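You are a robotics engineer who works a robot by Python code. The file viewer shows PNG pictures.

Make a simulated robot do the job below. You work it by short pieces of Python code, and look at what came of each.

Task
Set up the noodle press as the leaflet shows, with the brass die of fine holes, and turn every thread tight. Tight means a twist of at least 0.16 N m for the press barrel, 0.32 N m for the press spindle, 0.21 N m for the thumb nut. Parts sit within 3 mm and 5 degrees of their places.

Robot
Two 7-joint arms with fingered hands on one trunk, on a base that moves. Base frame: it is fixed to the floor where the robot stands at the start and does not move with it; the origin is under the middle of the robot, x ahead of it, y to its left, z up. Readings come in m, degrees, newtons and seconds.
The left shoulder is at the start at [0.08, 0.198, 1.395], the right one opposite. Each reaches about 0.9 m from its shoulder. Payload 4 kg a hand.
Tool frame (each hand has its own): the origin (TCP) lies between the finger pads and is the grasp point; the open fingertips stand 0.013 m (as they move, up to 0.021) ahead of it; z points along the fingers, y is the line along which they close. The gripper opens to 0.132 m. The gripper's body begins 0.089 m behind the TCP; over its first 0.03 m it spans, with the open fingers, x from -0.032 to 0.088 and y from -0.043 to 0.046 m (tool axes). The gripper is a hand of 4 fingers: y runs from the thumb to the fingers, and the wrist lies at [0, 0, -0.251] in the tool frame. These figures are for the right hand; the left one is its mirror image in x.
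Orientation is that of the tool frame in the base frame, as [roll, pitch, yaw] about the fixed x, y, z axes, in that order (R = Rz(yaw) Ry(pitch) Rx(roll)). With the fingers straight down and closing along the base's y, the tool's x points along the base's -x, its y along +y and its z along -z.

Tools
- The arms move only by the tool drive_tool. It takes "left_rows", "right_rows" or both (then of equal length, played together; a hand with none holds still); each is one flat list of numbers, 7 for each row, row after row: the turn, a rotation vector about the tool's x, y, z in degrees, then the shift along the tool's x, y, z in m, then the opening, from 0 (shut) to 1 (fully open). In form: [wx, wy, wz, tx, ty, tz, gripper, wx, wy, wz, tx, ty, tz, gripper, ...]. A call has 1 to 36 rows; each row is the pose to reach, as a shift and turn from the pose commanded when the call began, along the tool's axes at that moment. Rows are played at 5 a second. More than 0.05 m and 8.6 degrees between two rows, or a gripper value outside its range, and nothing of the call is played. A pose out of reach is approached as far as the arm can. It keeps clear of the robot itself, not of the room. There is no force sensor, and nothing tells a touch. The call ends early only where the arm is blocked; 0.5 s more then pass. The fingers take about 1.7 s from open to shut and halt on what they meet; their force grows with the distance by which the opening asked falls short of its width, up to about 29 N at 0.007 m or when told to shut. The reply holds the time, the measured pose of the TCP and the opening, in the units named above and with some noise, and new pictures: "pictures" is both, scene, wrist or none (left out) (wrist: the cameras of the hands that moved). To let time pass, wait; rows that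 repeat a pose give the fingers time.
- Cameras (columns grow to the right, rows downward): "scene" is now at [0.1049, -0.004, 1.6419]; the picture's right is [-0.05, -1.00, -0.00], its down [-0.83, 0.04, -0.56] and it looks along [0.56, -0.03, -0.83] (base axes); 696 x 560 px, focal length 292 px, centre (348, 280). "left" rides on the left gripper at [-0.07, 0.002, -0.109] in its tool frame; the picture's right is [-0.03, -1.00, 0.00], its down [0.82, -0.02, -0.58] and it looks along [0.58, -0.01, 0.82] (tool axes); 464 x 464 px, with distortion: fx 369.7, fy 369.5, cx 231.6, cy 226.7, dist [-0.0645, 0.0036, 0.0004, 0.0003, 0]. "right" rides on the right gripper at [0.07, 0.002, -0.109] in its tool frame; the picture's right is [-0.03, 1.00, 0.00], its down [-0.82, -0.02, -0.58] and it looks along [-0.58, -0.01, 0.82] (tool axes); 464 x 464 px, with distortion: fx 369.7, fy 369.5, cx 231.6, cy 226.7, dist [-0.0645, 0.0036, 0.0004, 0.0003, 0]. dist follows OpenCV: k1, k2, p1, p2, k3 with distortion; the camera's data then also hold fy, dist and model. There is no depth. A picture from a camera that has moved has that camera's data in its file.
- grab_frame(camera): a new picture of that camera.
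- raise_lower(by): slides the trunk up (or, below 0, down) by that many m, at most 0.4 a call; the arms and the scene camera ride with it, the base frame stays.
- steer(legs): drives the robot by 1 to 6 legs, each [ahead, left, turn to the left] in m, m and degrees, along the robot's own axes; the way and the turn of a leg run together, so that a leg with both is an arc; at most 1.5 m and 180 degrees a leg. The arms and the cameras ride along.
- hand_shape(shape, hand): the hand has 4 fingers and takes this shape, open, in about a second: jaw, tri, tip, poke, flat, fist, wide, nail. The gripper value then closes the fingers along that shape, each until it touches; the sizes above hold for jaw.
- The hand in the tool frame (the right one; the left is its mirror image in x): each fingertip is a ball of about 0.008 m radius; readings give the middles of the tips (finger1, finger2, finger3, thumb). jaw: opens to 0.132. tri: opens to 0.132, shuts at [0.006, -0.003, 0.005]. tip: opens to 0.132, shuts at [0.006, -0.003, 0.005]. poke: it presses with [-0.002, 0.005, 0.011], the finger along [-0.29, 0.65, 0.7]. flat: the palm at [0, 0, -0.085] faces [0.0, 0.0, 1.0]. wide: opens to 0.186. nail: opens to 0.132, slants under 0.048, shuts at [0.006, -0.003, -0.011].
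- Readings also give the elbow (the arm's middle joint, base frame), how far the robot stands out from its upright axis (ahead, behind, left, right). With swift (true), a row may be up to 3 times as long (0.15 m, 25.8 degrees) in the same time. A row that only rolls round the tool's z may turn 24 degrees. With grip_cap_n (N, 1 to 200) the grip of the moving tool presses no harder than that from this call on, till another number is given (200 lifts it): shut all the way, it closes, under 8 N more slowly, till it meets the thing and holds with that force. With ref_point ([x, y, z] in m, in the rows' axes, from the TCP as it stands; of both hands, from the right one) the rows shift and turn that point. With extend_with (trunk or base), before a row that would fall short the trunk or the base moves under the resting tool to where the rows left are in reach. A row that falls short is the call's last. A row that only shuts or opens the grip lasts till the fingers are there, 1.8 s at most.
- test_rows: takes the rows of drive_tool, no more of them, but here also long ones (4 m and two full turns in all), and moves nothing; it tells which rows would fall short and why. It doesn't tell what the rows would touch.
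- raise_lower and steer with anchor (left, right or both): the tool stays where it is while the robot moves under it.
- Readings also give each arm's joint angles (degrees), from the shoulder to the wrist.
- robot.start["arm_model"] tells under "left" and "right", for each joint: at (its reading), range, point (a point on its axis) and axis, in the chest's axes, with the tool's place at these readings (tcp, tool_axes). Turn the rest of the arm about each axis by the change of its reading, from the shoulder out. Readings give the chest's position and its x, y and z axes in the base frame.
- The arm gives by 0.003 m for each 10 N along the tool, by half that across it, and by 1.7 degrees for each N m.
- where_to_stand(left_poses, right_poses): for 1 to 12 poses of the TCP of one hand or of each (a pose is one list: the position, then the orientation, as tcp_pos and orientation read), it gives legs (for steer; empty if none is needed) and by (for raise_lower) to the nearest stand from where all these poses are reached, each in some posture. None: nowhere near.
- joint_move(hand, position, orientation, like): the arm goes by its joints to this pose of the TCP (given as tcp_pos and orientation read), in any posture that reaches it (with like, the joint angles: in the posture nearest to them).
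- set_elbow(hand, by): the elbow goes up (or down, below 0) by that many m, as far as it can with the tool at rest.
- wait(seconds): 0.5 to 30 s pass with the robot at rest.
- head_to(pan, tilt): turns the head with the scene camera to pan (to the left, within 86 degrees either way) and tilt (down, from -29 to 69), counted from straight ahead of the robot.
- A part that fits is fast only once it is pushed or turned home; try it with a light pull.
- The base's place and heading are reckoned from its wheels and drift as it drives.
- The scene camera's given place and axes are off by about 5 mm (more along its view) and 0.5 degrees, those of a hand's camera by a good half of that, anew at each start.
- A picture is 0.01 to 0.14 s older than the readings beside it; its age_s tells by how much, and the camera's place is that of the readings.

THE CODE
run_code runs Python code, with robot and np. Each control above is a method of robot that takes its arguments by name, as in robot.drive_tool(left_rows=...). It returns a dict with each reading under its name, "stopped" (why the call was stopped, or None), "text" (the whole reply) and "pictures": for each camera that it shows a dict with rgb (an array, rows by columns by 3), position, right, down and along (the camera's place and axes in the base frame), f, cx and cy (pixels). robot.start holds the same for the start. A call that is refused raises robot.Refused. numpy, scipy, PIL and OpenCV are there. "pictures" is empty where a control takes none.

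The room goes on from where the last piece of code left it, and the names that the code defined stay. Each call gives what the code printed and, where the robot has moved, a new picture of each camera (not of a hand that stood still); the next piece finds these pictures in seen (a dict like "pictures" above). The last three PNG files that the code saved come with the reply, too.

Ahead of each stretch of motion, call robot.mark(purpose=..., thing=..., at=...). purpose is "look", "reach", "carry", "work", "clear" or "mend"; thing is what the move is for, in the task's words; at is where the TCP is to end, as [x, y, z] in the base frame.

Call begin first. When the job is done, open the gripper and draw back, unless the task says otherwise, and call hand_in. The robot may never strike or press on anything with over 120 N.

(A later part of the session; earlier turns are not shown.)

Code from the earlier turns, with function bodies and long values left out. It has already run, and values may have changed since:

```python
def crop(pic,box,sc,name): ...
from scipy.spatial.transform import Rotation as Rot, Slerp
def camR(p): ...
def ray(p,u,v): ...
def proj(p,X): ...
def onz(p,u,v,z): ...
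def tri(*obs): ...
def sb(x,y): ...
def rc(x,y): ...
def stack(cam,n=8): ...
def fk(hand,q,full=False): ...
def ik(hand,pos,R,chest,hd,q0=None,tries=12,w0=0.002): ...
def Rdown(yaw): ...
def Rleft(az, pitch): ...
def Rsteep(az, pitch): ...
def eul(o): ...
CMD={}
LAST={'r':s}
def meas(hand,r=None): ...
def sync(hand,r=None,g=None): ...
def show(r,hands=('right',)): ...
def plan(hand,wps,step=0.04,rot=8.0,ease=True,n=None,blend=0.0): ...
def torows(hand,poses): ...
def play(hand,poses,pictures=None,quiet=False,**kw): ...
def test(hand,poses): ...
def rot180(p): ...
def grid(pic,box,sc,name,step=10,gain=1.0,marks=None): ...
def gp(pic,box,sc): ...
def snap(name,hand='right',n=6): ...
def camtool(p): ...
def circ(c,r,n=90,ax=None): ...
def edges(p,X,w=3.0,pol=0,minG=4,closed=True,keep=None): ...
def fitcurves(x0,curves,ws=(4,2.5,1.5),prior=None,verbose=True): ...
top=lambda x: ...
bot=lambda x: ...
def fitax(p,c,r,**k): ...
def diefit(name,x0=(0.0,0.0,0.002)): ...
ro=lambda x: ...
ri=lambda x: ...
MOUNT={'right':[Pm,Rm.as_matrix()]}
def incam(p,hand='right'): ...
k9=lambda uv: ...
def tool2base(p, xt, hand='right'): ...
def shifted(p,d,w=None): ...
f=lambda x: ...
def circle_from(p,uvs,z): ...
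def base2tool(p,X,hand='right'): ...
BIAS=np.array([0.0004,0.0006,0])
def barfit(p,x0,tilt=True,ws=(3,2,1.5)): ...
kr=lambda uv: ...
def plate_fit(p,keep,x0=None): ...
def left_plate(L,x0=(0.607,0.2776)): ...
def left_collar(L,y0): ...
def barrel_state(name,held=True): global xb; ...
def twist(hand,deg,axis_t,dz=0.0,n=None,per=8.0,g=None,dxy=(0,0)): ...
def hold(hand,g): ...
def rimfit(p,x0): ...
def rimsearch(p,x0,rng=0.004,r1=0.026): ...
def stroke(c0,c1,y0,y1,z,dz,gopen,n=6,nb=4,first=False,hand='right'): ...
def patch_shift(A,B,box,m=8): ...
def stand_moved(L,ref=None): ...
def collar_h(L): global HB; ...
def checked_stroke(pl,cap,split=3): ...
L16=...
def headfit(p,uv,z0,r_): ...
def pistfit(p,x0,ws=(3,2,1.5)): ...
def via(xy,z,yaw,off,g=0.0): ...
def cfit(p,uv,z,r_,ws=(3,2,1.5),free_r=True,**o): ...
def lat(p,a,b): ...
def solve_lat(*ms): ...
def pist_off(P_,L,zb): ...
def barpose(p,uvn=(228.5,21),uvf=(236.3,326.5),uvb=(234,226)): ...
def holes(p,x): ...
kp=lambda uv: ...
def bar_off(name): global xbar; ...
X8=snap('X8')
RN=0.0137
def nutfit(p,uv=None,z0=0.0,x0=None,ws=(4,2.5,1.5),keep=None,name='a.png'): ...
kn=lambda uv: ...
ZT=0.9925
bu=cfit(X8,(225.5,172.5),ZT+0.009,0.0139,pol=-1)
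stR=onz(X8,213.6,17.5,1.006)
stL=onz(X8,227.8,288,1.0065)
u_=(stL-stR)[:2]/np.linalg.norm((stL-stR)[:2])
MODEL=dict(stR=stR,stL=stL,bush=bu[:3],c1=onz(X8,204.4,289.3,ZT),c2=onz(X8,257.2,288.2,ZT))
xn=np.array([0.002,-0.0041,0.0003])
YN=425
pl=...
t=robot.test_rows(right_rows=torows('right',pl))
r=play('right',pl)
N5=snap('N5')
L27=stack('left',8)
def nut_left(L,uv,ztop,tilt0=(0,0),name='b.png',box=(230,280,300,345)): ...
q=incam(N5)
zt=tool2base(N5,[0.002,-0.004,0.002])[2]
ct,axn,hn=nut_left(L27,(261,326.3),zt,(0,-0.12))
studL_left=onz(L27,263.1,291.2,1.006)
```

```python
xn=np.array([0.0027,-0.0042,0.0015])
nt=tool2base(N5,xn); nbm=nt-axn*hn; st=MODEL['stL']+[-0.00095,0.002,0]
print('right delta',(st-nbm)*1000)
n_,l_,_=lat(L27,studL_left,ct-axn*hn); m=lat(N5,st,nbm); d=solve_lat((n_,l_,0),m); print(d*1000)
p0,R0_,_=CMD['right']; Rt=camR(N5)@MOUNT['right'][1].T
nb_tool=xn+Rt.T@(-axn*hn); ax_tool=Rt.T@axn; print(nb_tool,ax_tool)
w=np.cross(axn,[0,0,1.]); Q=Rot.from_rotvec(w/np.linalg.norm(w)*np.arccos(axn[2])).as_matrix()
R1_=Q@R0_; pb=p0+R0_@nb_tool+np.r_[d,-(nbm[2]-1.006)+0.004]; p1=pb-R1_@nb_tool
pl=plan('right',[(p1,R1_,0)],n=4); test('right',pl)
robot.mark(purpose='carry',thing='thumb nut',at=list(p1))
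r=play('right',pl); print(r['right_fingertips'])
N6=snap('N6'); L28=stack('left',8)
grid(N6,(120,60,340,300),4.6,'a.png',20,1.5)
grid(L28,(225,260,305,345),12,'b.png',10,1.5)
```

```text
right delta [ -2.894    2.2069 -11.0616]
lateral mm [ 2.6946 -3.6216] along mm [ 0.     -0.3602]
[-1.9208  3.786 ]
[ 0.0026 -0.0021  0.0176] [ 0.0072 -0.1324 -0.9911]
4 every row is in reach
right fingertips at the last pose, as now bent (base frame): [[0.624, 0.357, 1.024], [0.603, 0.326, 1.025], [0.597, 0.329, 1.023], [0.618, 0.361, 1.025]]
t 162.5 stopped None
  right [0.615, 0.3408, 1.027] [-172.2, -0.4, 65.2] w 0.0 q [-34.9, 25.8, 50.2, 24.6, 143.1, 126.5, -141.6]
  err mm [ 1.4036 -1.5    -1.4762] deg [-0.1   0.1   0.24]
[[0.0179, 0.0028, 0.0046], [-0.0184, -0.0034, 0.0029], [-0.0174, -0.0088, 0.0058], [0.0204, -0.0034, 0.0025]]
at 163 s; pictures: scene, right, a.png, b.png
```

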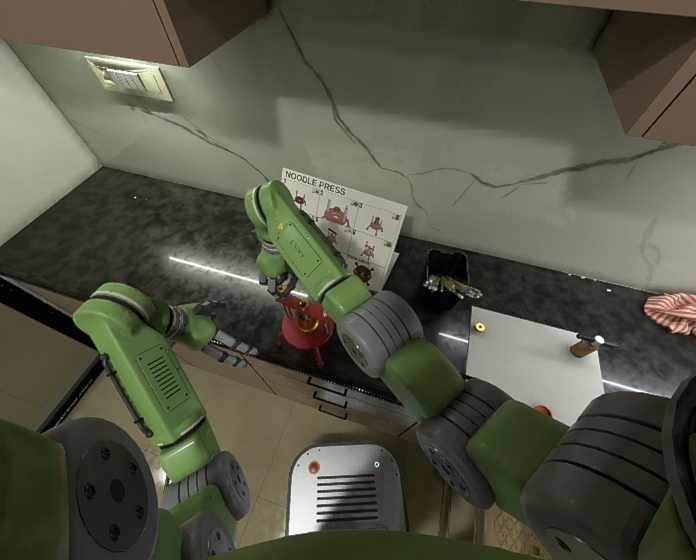

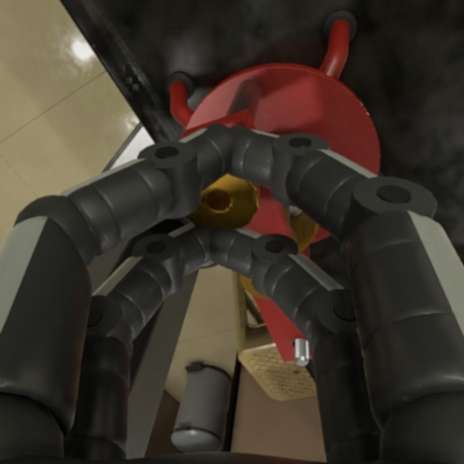

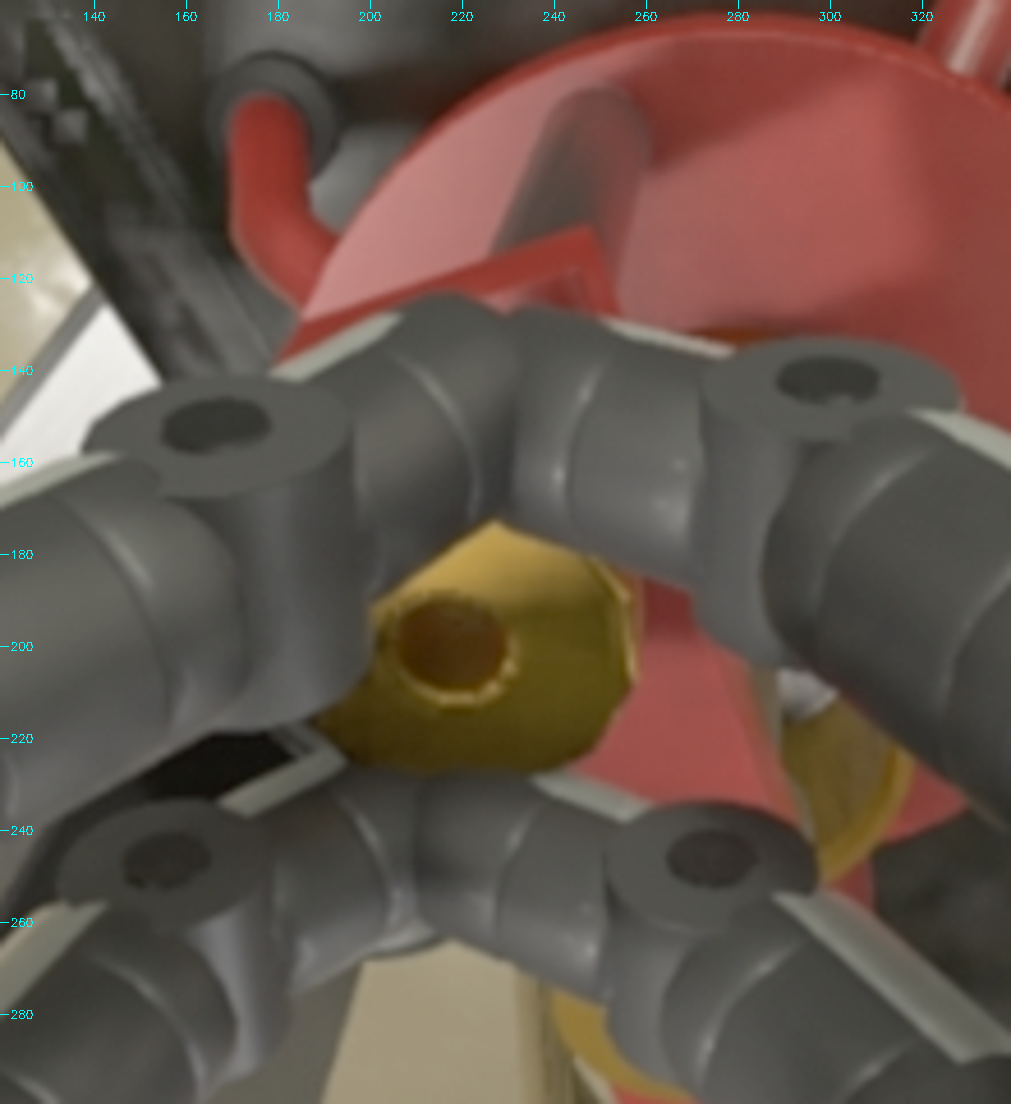

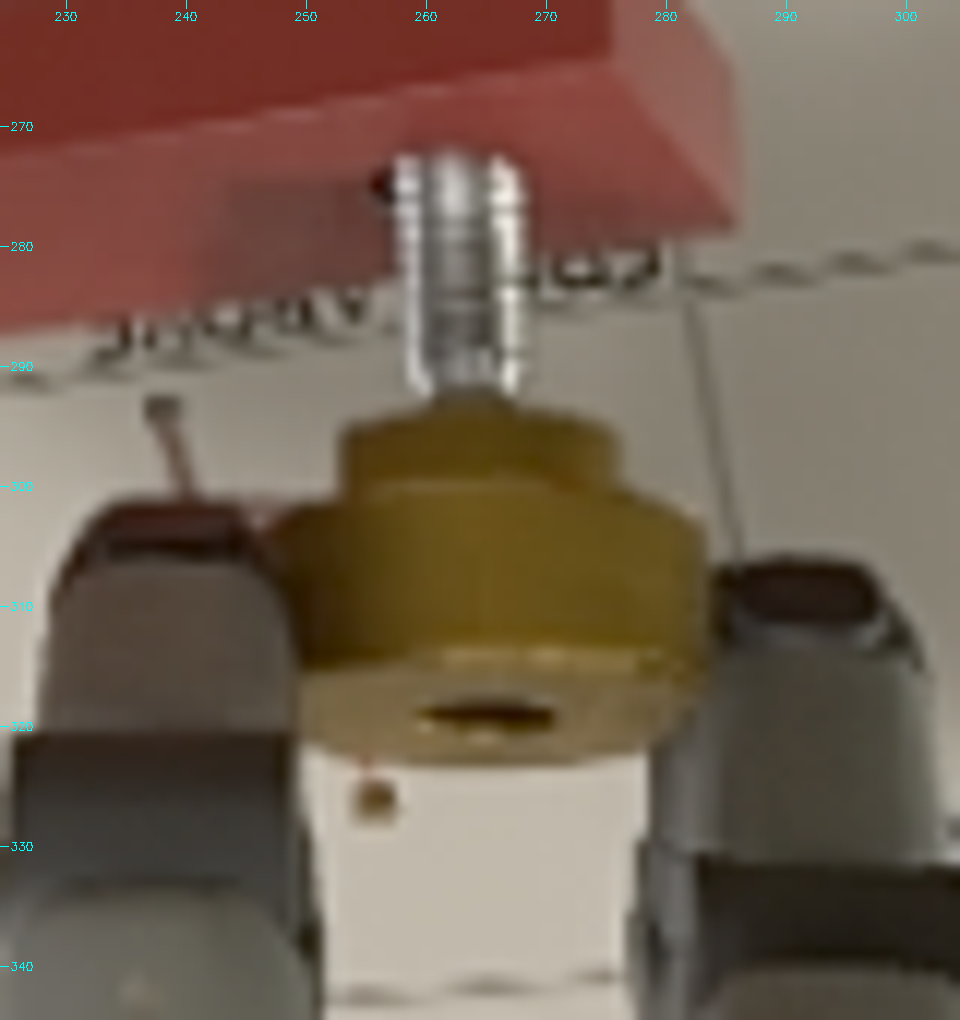

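```python
print('corner bottom N5',onz(N5,232.5,96.3,ZT-0.0105)-MODEL['c1'],onz(N5,170,120,ZT-0.0105)-MODEL['c2'])
dc=onz(N6,247.5,108.5,ZT-0.0105)-MODEL['c1']; print('corner bottom N6',dc)
grid(N6,(280,325,330,380),14,'c.png',10,1.2,proj(N6,circ(MODEL['stR']+[dc[0],dc[1],0],0.003,20)))
xn=onz(incam(N6),218,199,0.0015); nt=tool2base(N6,xn); print(nt)
ct,axn,hn=nut_left(L28,(264.8,318.7),nt[2],(0,0),box=(235,275,300,335))
st=MODEL['stL']+[dc[0],dc[1],0]; nbm=nt-axn*0.0162; print('right delta',(st-nbm)*1000)
studL_left=onz(L28,263.4,291.2,1.006)
d=solve_lat(lat(L28,studL_left,ct-axn*hn),lat(N6,st,nbm)); print(d*1000)
```

```text
corner bottom N5 [-0.0012  0.0023 -0.0105] [-0.0007  0.0024 -0.0105]
corner bottom N6 [-0.0006  0.0039 -0.0105]
[0.6129 0.3477 1.027 ]
fit [ 0.0001  0.0004 -0.0067  0.002   0.0163  0.0086] med px 0.19 n [34, 29, 14, 28]
tilt deg lateral -0.4 along 0.1
right delta [-2.9227 -1.2738 -4.8144]
lateral mm [-0.5134 -1.2303] along mm [2.0445 2.9412]
[-1.5781  0.1307]
at 163 s; pictures: c.png, b.png
```

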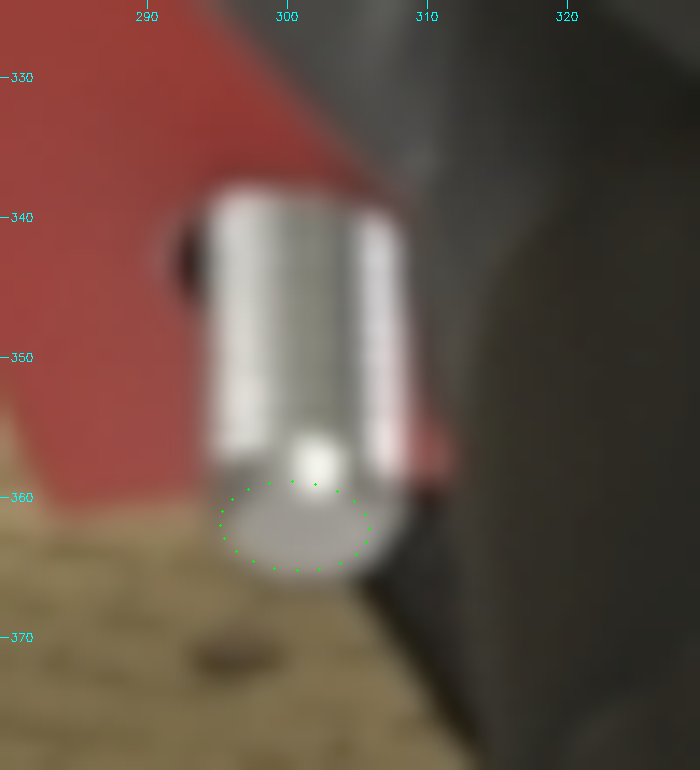

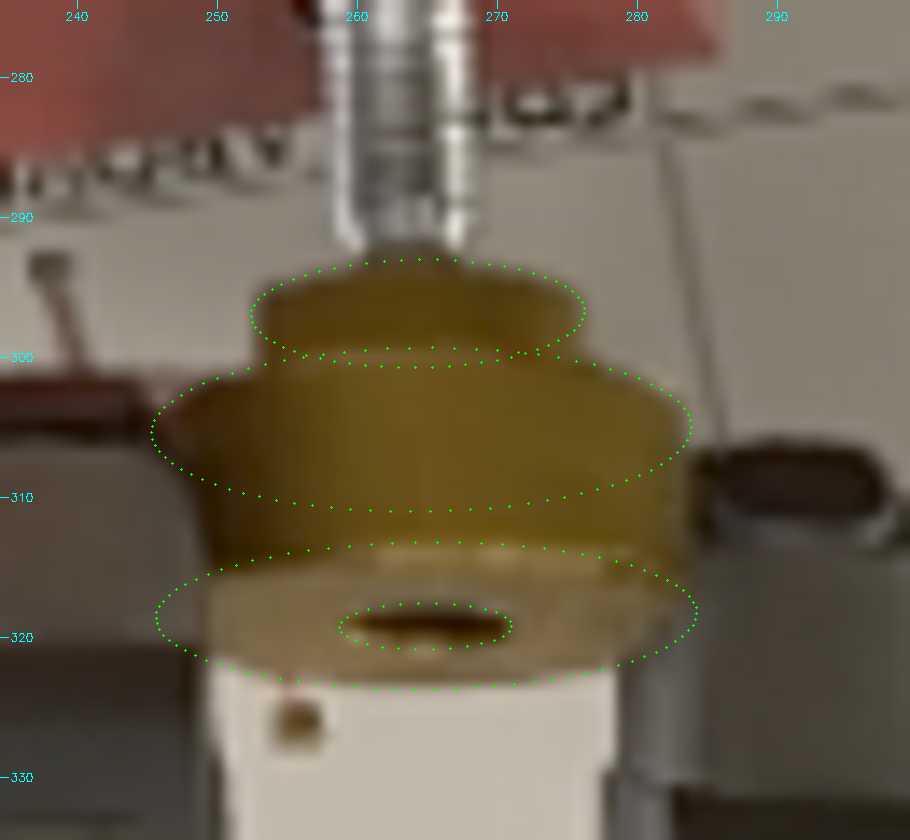

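```python
Rn=CMD['right'][1]; p0=CMD['right'][0]+np.array([-0.0013,0.0,-0.0015])
robot.mark(purpose='carry',thing='thumb nut',at=list(p0-[0,0,0.006]))
r=play('right',[(p0,Rn,0),(p0-[0,0,0.002],Rn,0),(p0-[0,0,0.004],Rn,0),(p0-[0,0,0.006],Rn,0)]); print(r['right_fingertips'])
N7=snap('N7'); L29=stack('left',8)
ct,axn,hn=nut_left(L29,(264,309.5),1.0195,(0,0),box=(235,262,300,325)); print(ct)
grid(N7,(120,60,340,300),4.6,'a.png',20,1.5)
```

```text
t 163.8 stopped None
  right [0.6137, 0.3417, 1.0198] [-172.3, -0.4, 65.2] w 0.0 q [-35.1, 25.6, 49.1, 25.2, 143.8, 125.2, -140.8]
  err mm [ 1.4036 -0.6    -1.1762] deg [-0.14  0.01  0.24]
[[0.0179, 0.004, 0.0043], [-0.0184, -0.0034, 0.0029], [-0.0174, -0.0088, 0.0058], [0.0198, -0.0025, 0.0024]]
fit [ 0.0002 -0.0014 -0.0135 -0.0069  0.0166  0.0085] med px 0.25 n [36, 28, 14, 31]
tilt deg lateral -0.8 along -0.4
[0.6076 0.3413 1.0181]
at 164 s; pictures: scene, right, b.png, a.png
```

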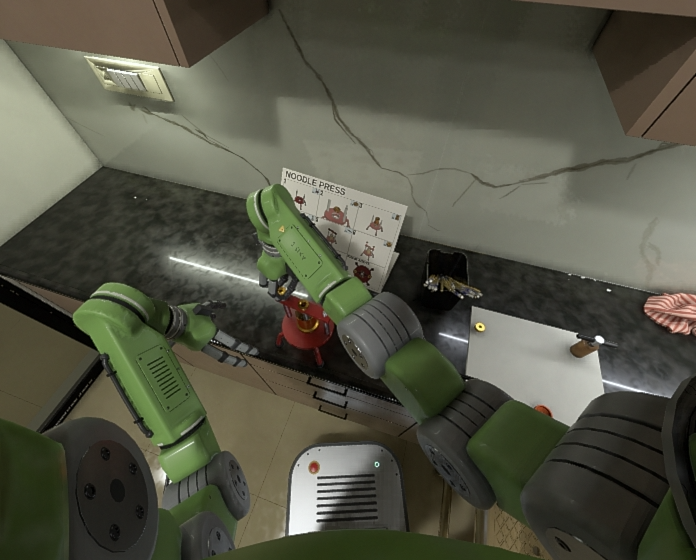

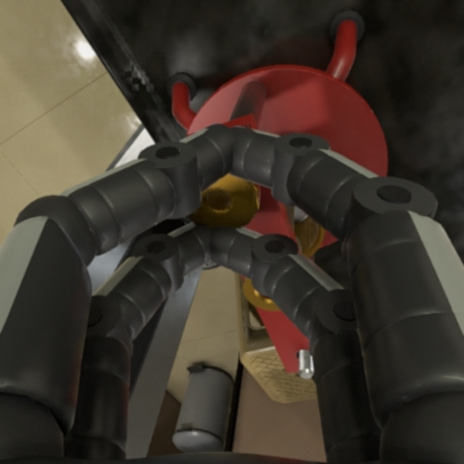

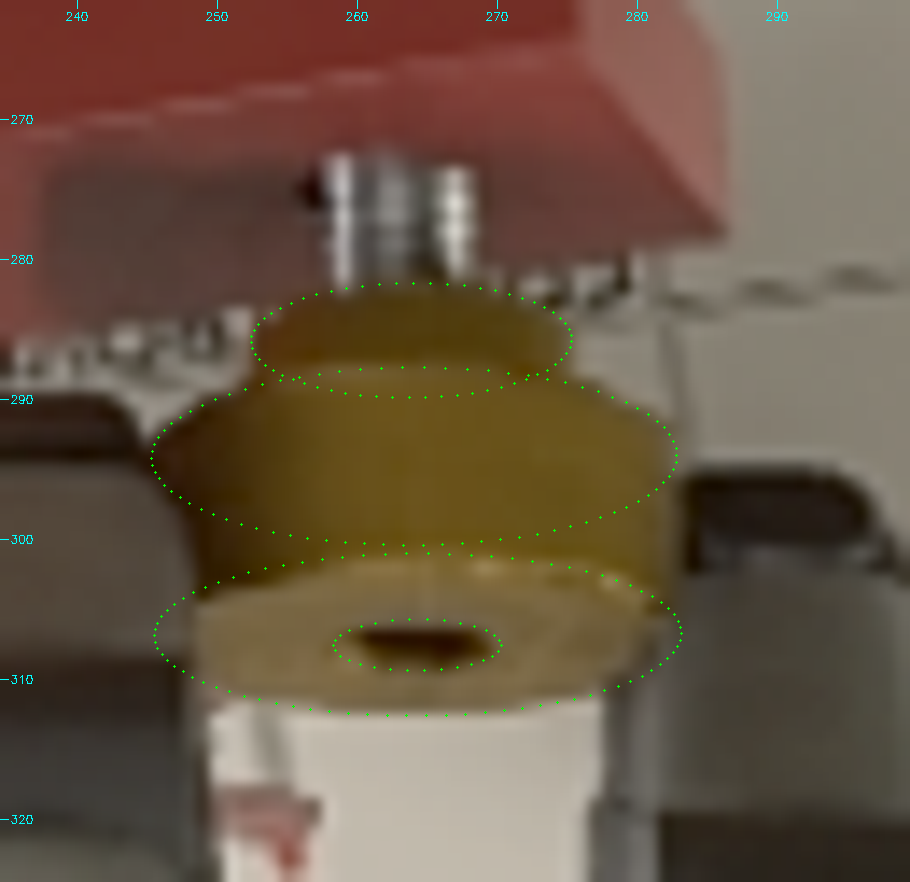

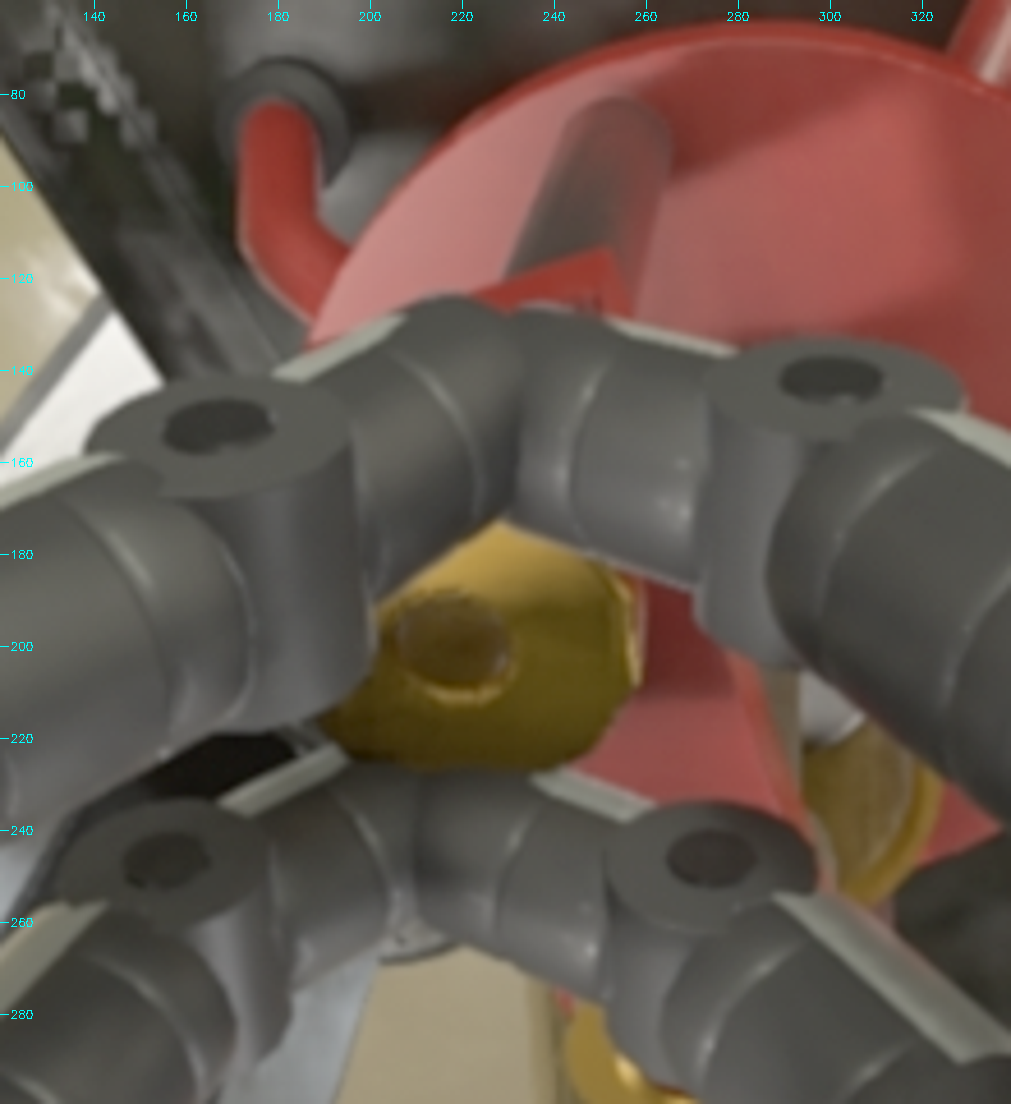

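```python
p0=CMD['right'][0]+np.array([-0.0001,-0.0003,0])
robot.mark(purpose='carry',thing='thumb nut',at=list(p0-[0,0,0.004]))
r=play('right',[(p0-[0,0,0.002],Rn,0),(p0-[0,0,0.004],Rn,0)]); print(r['right_fingertips'])
N8=snap('N8'); L30=stack('left',8)
ct,axn,hn=nut_left(L30,(264,303.5),1.0155,(0,0),box=(235,262,300,325)); print(ct,proj(L30,ct))
grid(N8,(120,60,340,300),4.6,'a.png',20,1.5)
```

```text
t 164.6 stopped None
  right [0.6136, 0.3416, 1.0164] [-172.3, -0.4, 65.2] w 0.0 q [-35.1, 25.4, 48.9, 25.4, 144.1, 124.8, -140.6]
  err mm [ 1.4036 -0.4    -0.5762] deg [-0.14  0.01  0.24]
[[0.0179, 0.004, 0.0043], [-0.0184, -0.0034, 0.0029], [-0.0174, -0.0088, 0.0058], [0.0197, -0.0011, 0.0026]]
fit [ 0.0001 -0.0003  0.0074 -0.0235  0.0166  0.0085] med px 0.14 n [35, 29, 13, 25]
tilt deg lateral 0.4 along -1.3
[0.6063 0.3421 1.0152] [264.0914 303.1983]
at 165 s; pictures: scene, b.png, a.png
```

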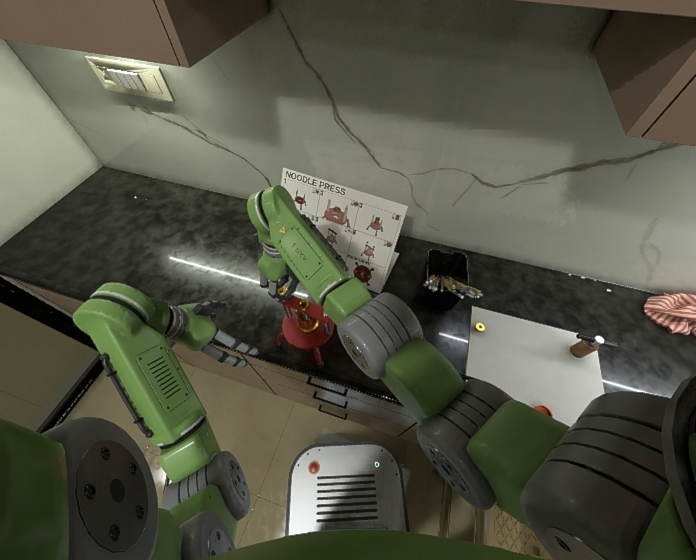

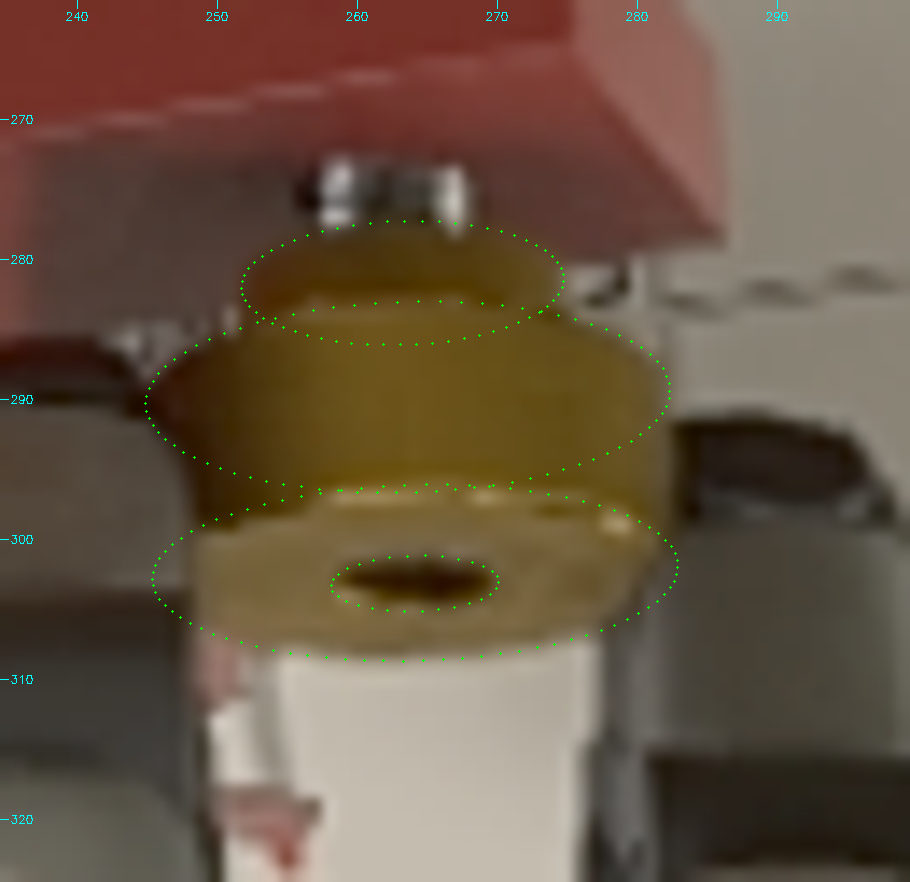

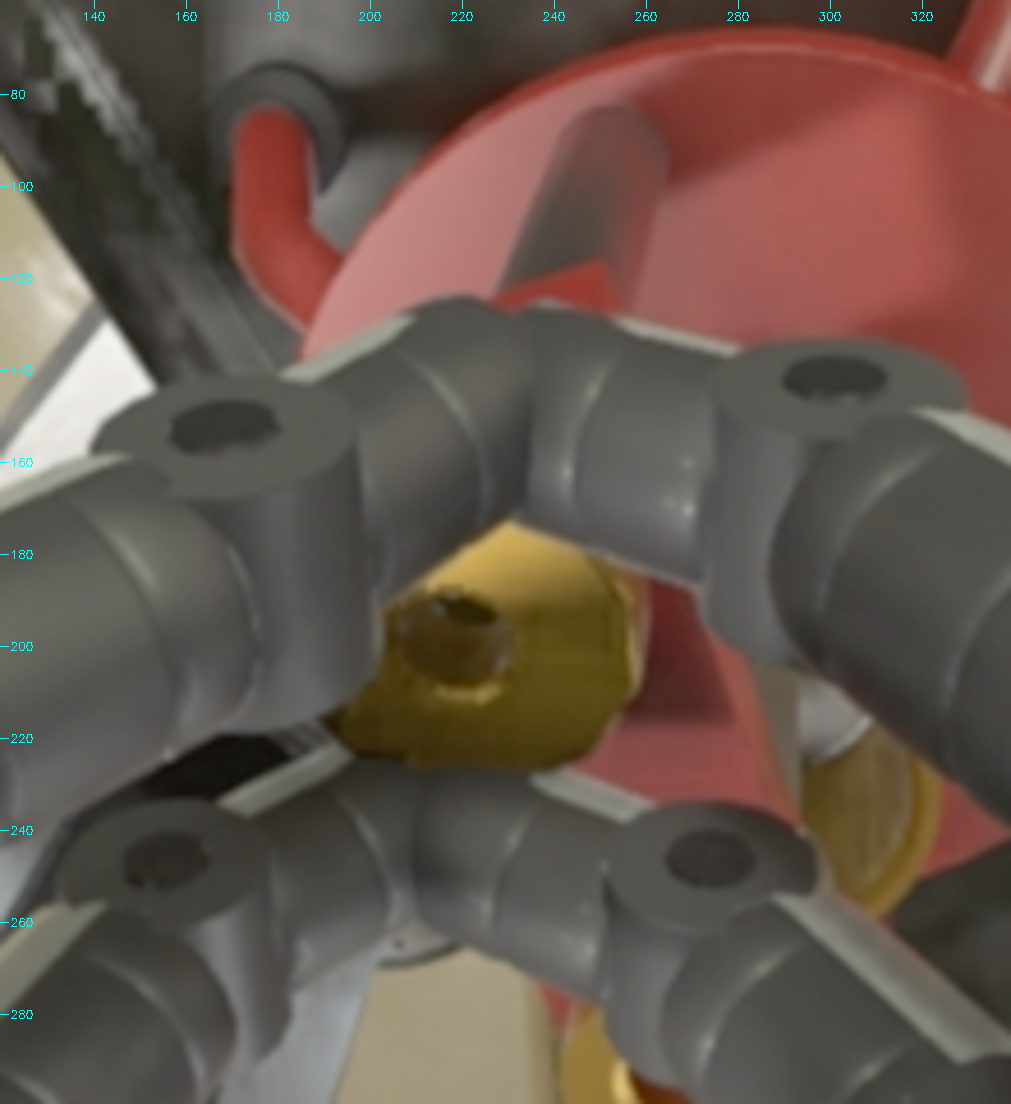

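```python
p0,R0_,_=CMD['right']
axL=(p0+R0_@(np.array([0.0015,-0.003,0.008])-BIAS)); print(axL)
def pin(ax,z,yaw,g): 
    R=Rdown(yaw); return (np.r_[ax[:2],z]-R@np.array([0.018,0,0]),R,g)
ZN=1.0145
pl=hold('right',0.27)+plan('right',[pin(axL,ZN,YN,0.28)],n=4)
robot.mark(purpose='work',thing='thumb nut',at=list(pl[-1][0]))
r=play('right',pl); print(r['right_fingertips'])
N9=snap('N9'); L31=stack('left',8)
ct,axn,hn=nut_left(L31,(264,303),1.015,(0,0),box=(235,262,300,325)); print(ct,proj(L31,ct))
def nutpinch(p,z0=0.0,name='a.png',ws=(6,4,2.5,1.5),x0=None):
    q=incam(p)
    x=fitcurves([0.0184,0.0006,z0] if x0 is None else x0,[(q,lambda x:circ(x[:3],RN,96),dict())],ws=ws)
    grid(p,(150,90,315,230),6.5,name,10,1.2,proj(q,circ(x,RN,48))); return x
xt=nutpinch(N9)
print(robot.test_rows(right_rows=torows('right',[pin(axL,ZN,YN-21.5*i,0.28) for i in range(1,15)]))['text'])
```

```text
[0.6085 0.345  1.0095]
t 166.8 stopped None
  right [0.6026, 0.3276, 1.013] [-179.8, 0.2, 65.2] w 0.0364 q [-38.8, 18.9, 54.9, 27.3, 135.5, 126.3, -139.0]
  err mm [ 1.7252 -1.1121 -1.5   ] deg [-0.1   0.27  0.2 ]
[[0.0181, 0.0257, 0.0051], [-0.0178, 0.0257, 0.0051], [-0.0177, -0.0261, 0.0053], [0.0179, -0.0268, 0.005]]
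fit [ 0.0012  0.0004 -0.0419 -0.0828  0.0187  0.0072] med px 0.44 n [21, 10, 12, 28]
tilt deg lateral -2.4 along -4.7
[0.6073 0.3428 1.0154] [265.6814 303.5266]
fit [ 0.0195 -0.0003 -0.0031] med px 0.41 n [93]
every row is in reach
right fingertips at the last pose, as now bent (base frame): [[0.63, 0.359, 1.009], [0.65, 0.329, 1.009], [0.607, 0.3, 1.009], [0.586, 0.329, 1.009]]
at 167 s; pictures: scene, right, b.png, a.png
```

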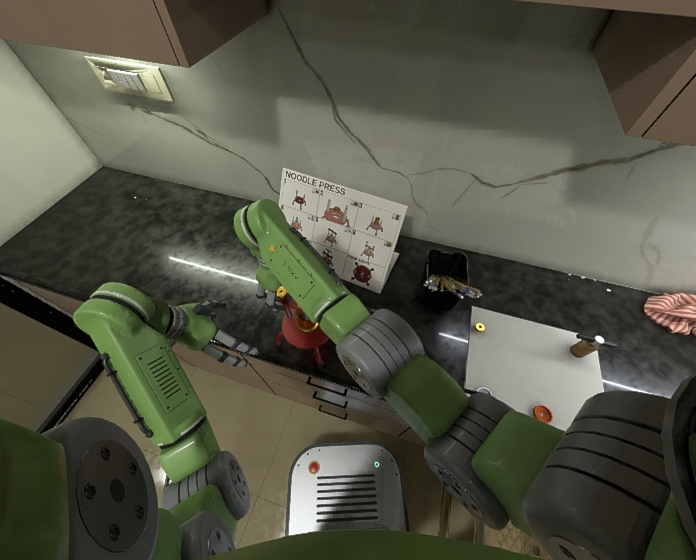

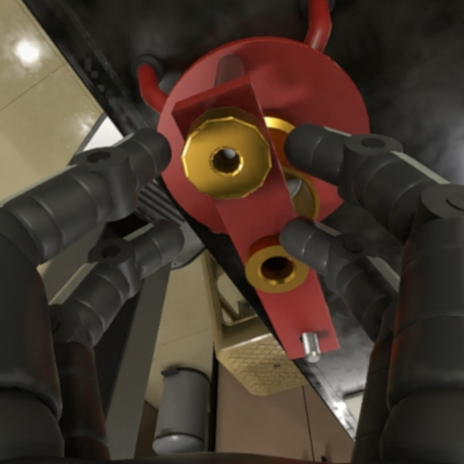

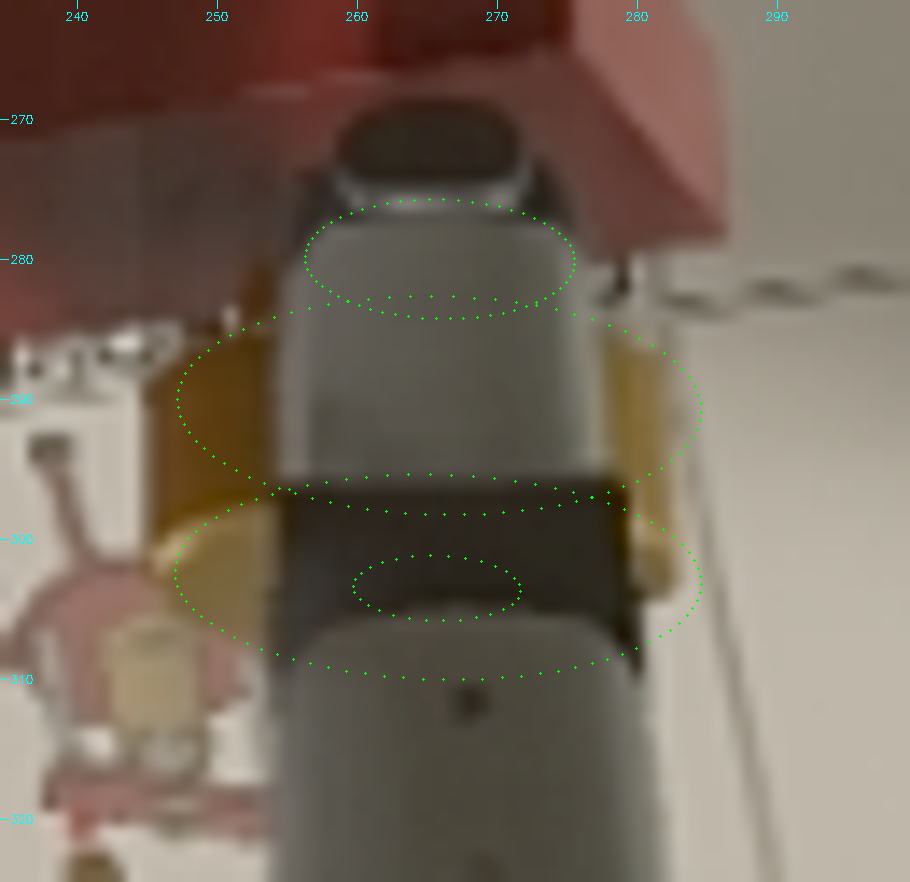

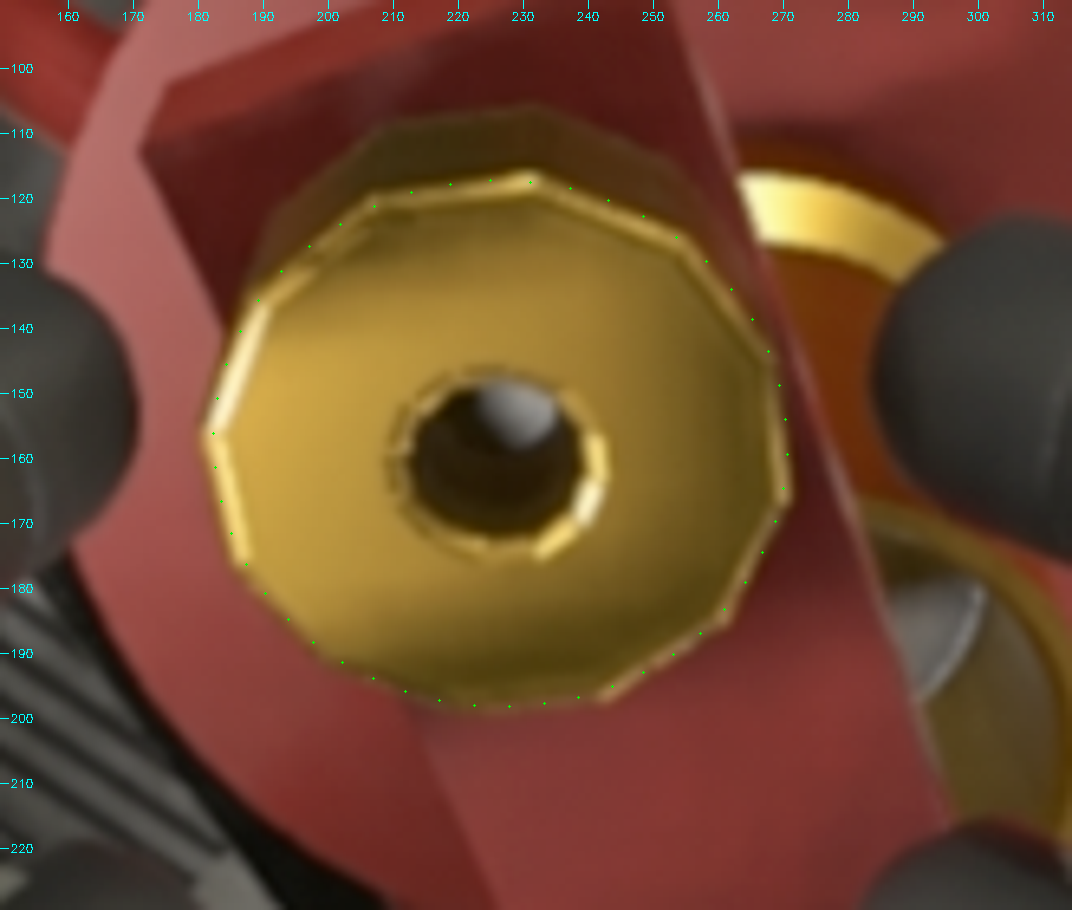

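```python
RN=0.0140
axL=axL+Rdown(YN)@np.array([-0.0007,-0.0009,0])
def orbit(ax,z0,z1,y0,y1,g,per=21.5,ease=True):
    n=int(np.ceil(abs(y1-y0)/per+(1 if ease else 0))); w=np.ones(n)
    if ease and n>3: w[0]=w[-1]=0.5
    a=np.cumsum(w)/w.sum()
    return [pin(ax,z0+(z1-z0)*t,y0+(y1-y0)*t,g) for t in a]
def nut_h(L,box_u=(246,282),v0=None):
    return None
ZN=1.0152; YE=YN-300
robot.mark(purpose='work',thing='thumb nut',at=list(pin(axL,ZN,YE,0)[0]))
pl=[pin(axL,ZN,YN,0.25)]+[pin(axL,ZN,YN,0.0)]*3+orbit(axL,ZN-0.0007,ZN-0.002,YN,YE,0.0,per=18)
r=play('right',pl,grip_cap_n=7); print(r['right_fingertips'])
N10=snap('N10'); L32=stack('left',8); stand_moved(L32,L16)
grid(L32,(225,250,305,330),12,'b.png',10,1.5)
xt=nutpinch(N10,ws=(4,2.5,1.5))
```

```text
Traceback (most recent call last):
  File "code84", line 14, in <module>
    r=play('right',pl,grip_cap_n=7); print(r['right_fingertips'])
  File "code7", line 46, in play
    r=robot.drive_tool(**a,**kw); CMD[hand]=list(ch_[-1]); LAST['r']=r
Refused: row 5 steps farther than a row can; nothing moved
at 167 s; pictures: scene
```

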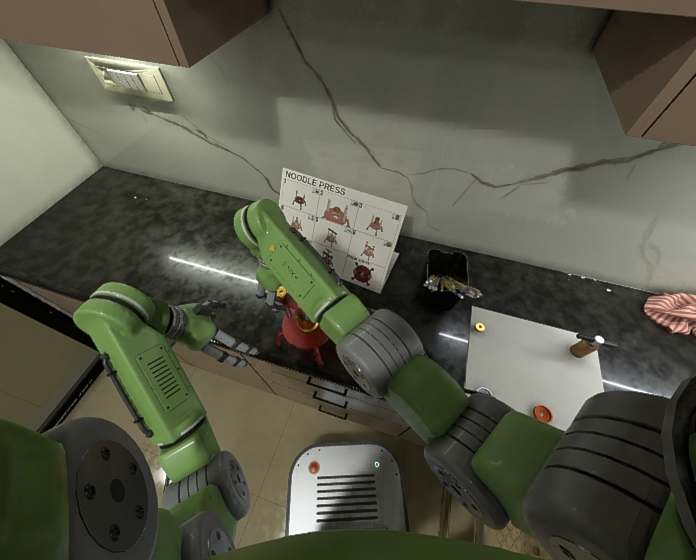

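```python
def play_ref(hand,poses,ref,quiet=False,**kw):
    ref=np.array(ref,float); p0,R0_,_=CMD[hand]
    rows=np.array(torows(hand,poses)).reshape(-1,7)
    for i,(p,R,g) in enumerate(poses): rows[i,3:6]=R0_.T@(p+R@ref-p0-R0_@ref)
    r=robot.drive_tool(**{hand+'_rows':[float(round(x,5)) for x in rows.ravel()]},ref_point=[float(x) for x in ref],**kw)
    CMD[hand]=list(poses[-1]); LAST['r']=r
    if r['stopped']: print(r['text'])
    if not quiet:
        show(r,(hand,)); p,R=meas(hand,r); print('  err mm',(p-CMD[hand][0])*1000,'deg',Rot.from_matrix(R@CMD[hand][1].T).as_rotvec(degrees=True).round(2))
    return r
try:
    r=play_ref('right',pl,[0.018,0,0],grip_cap_n=7); print(r['right_fingertips'])
    N10=snap('N10'); L32=stack('left',8); stand_moved(L32,L16)
    grid(L32,(225,250,305,330),12,'b.png',10,1.5)
    xt=nutpinch(N10,ws=(4,2.5,1.5))
except robot.Refused as e: print('refused',e)
```

```text
refused row 5 steps farther than a row can; nothing moved
at 167 s; pictures: scene
```

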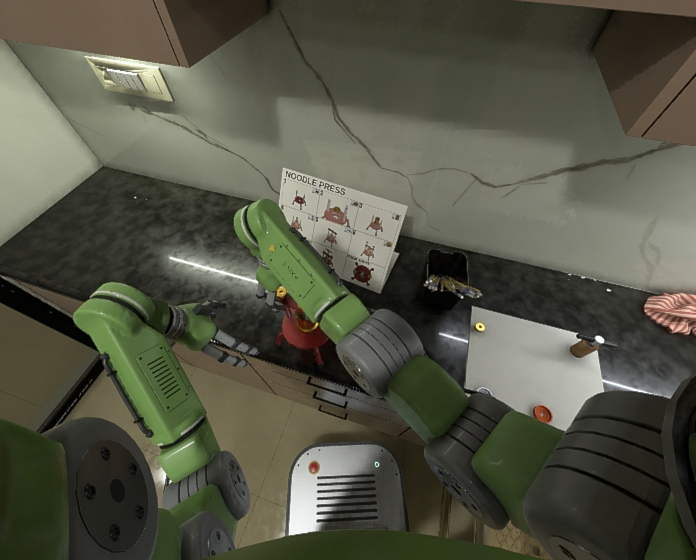

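```python
r=play('right',[pin(axL,ZN,YN,0.25)]+[pin(axL,ZN,YN,0.0)]*2,grip_cap_n=7,quiet=True); print(r['right_fingertips'])
r=play('right',orbit(axL,ZN-0.0007,ZN-0.002,YN,YE,0.0,per=8.45,ease=False)); print(r['right_fingertips'])
N10=snap('N10'); L32=stack('left',8); stand_moved(L32,L16)
grid(L32,(225,250,305,330),12,'b.png',10,1.5)
xt=nutpinch(N10,ws=(4,2.5,1.5))
```

```text
[[0.0182, 0.023, 0.0052], [-0.0185, 0.0094, 0.0055], [-0.0182, -0.0078, 0.0066], [0.0189, -0.021, 0.006]]
t 176.2 stopped None
  right [0.6183, 0.329, 1.0115] [-179.7, 0.1, 125.1] w 0.0145 q [-37.4, 34.6, 12.9, 63.3, 122.8, 144.2, 147.1]
  err mm [ 0.6052 -1.0269 -1.7   ] deg [-0.25  0.19  0.1 ]
[[0.0179, 0.0208, 0.0053], [-0.0183, 0.0063, 0.005], [-0.0182, -0.0053, 0.0056], [0.0194, -0.0175, 0.0049]]
   feet shift px [-0.37  0.05] [-0.05 -0.34] match 0.97
fit [ 0.0191  0.0012 -0.0016] med px 0.35 n [90]
at 176 s; pictures: scene, right, b.png, a.png
```

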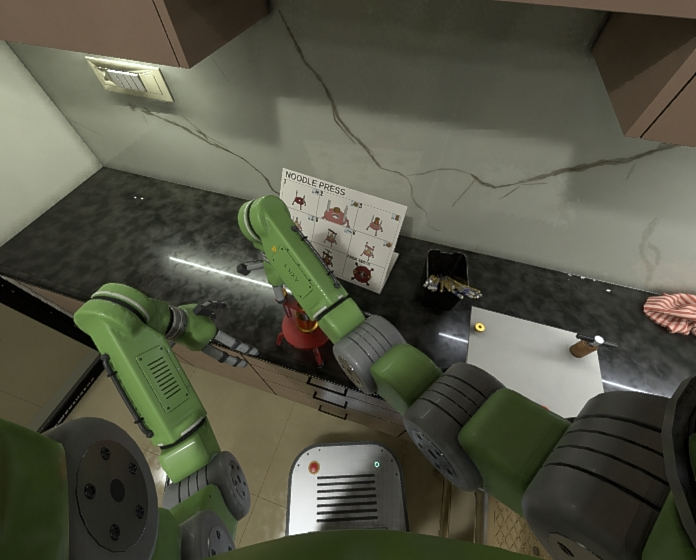

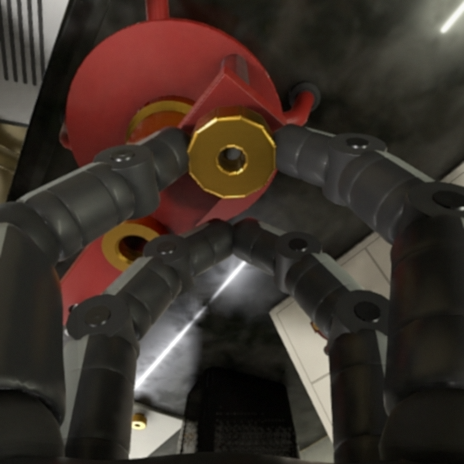

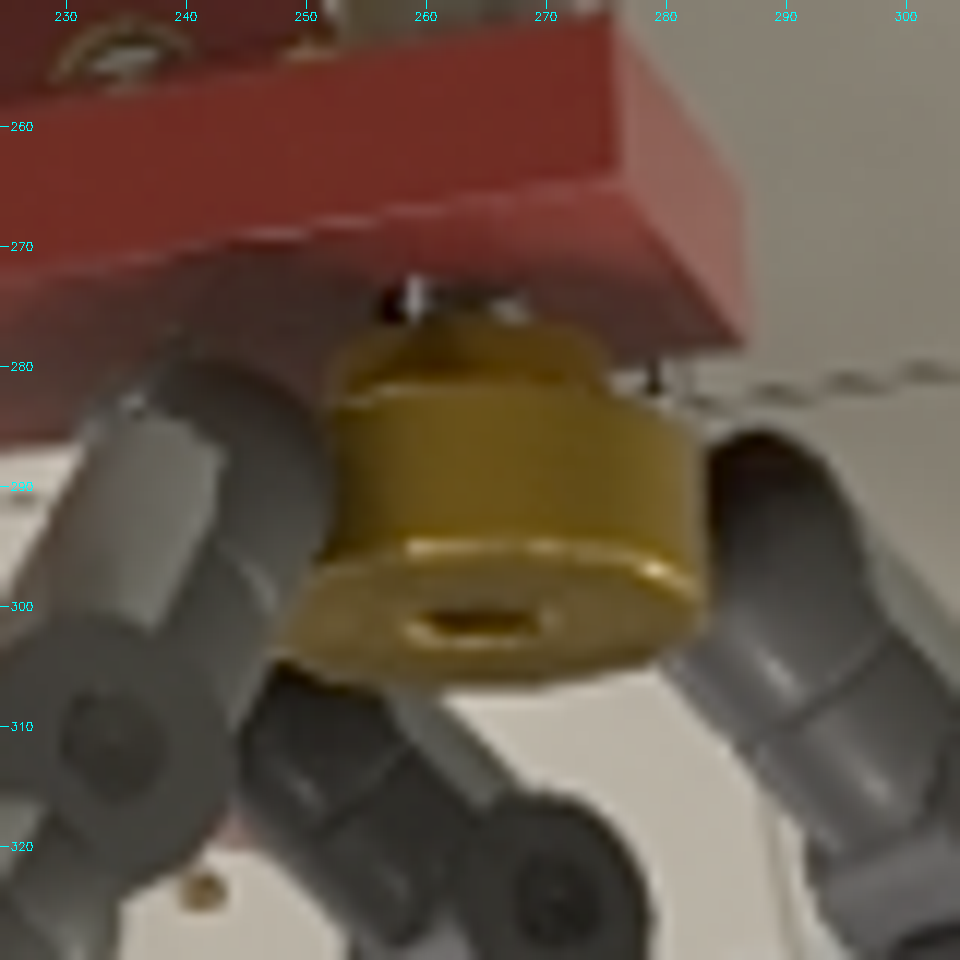

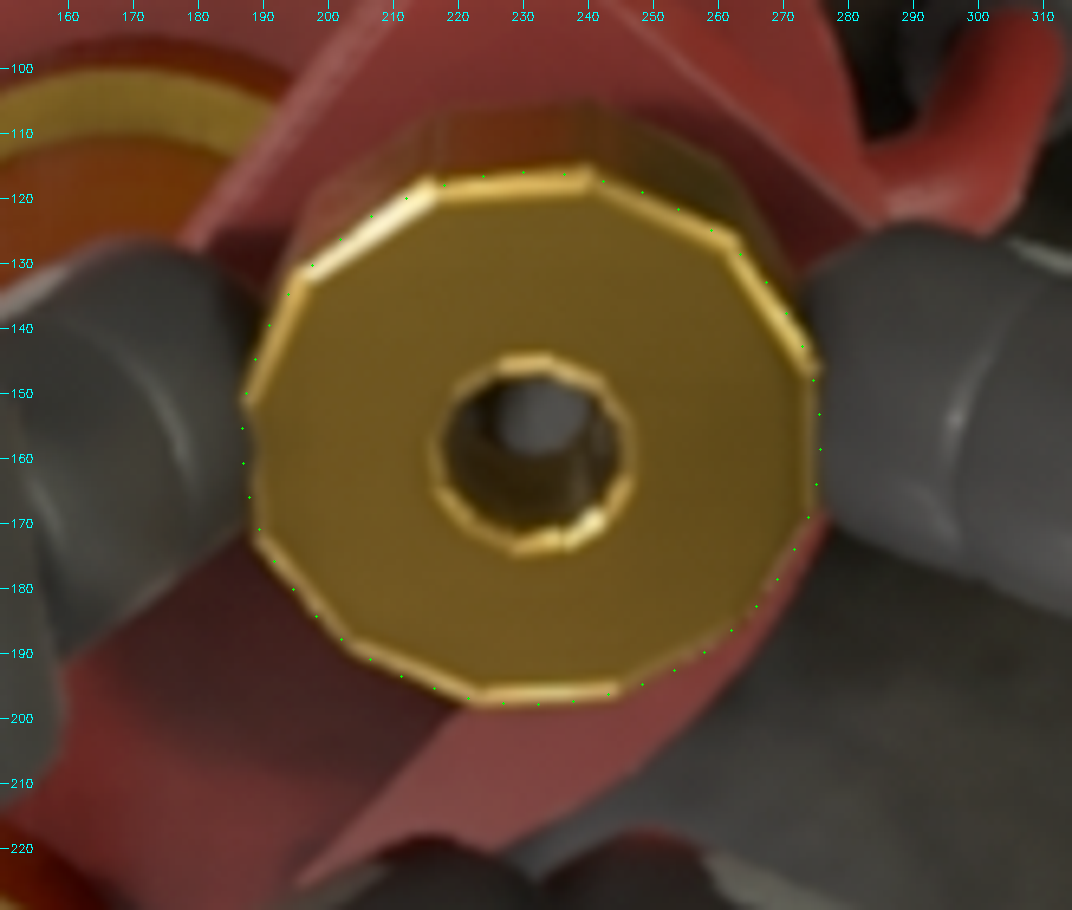

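```python
def cen(ax,z,yaw,g): return (np.r_[ax[:2],z],Rdown(yaw),g)
def roll(ax,z0,z1,y0,y1,g,per=23.6):
    n=int(np.ceil(abs(y1-y0)/per)); return [cen(ax,z0+(z1-z0)*i/n,y0+(y1-y0)*i/n,g) for i in range(1,n+1)]
def nut_v(L,ref,box,barbox):
    a,c=patch_shift(ref,L,box,m=10); b,c2=patch_shift(ref,L,barbox,m=6); return (a-b).round(2),round(c,2),round(c2,2)
YS=YE+305; zc=1.0135
p0,R0_,_=CMD['right']
robot.mark(purpose='work',thing='thumb nut',at=[axL[0],axL[1],zc])
pl=hold('right',0.27)+plan('right',[cen(axL,zc,YE,0.26)],n=2)+roll(axL,zc,zc,YE,YS,0.2)
r=play('right',pl)
N11=snap('N11'); xt=nutfit(N11,x0=[0.0004,0.0006,0.001],ws=(6,4,2.5,1.5))
L33=stack('left',8); grid(L33,(225,250,305,330),12,'b.png',10,1.5)
```

```text
t 180.7 stopped None
  right [0.608, 0.3444, 1.0123] [-180.0, 0.3, 70.4] w 0.0272 q [-39.2, 25.0, 48.9, 24.7, 137.7, 122.4, -141.5]
  err mm [ 0.6296 -0.3716 -1.2   ] deg [-0.28  0.1   0.4 ]
fit [0.0009 0.0015 0.001 ] med px 0.52 n [90]
at 181 s; pictures: scene, right, a.png, b.png
```

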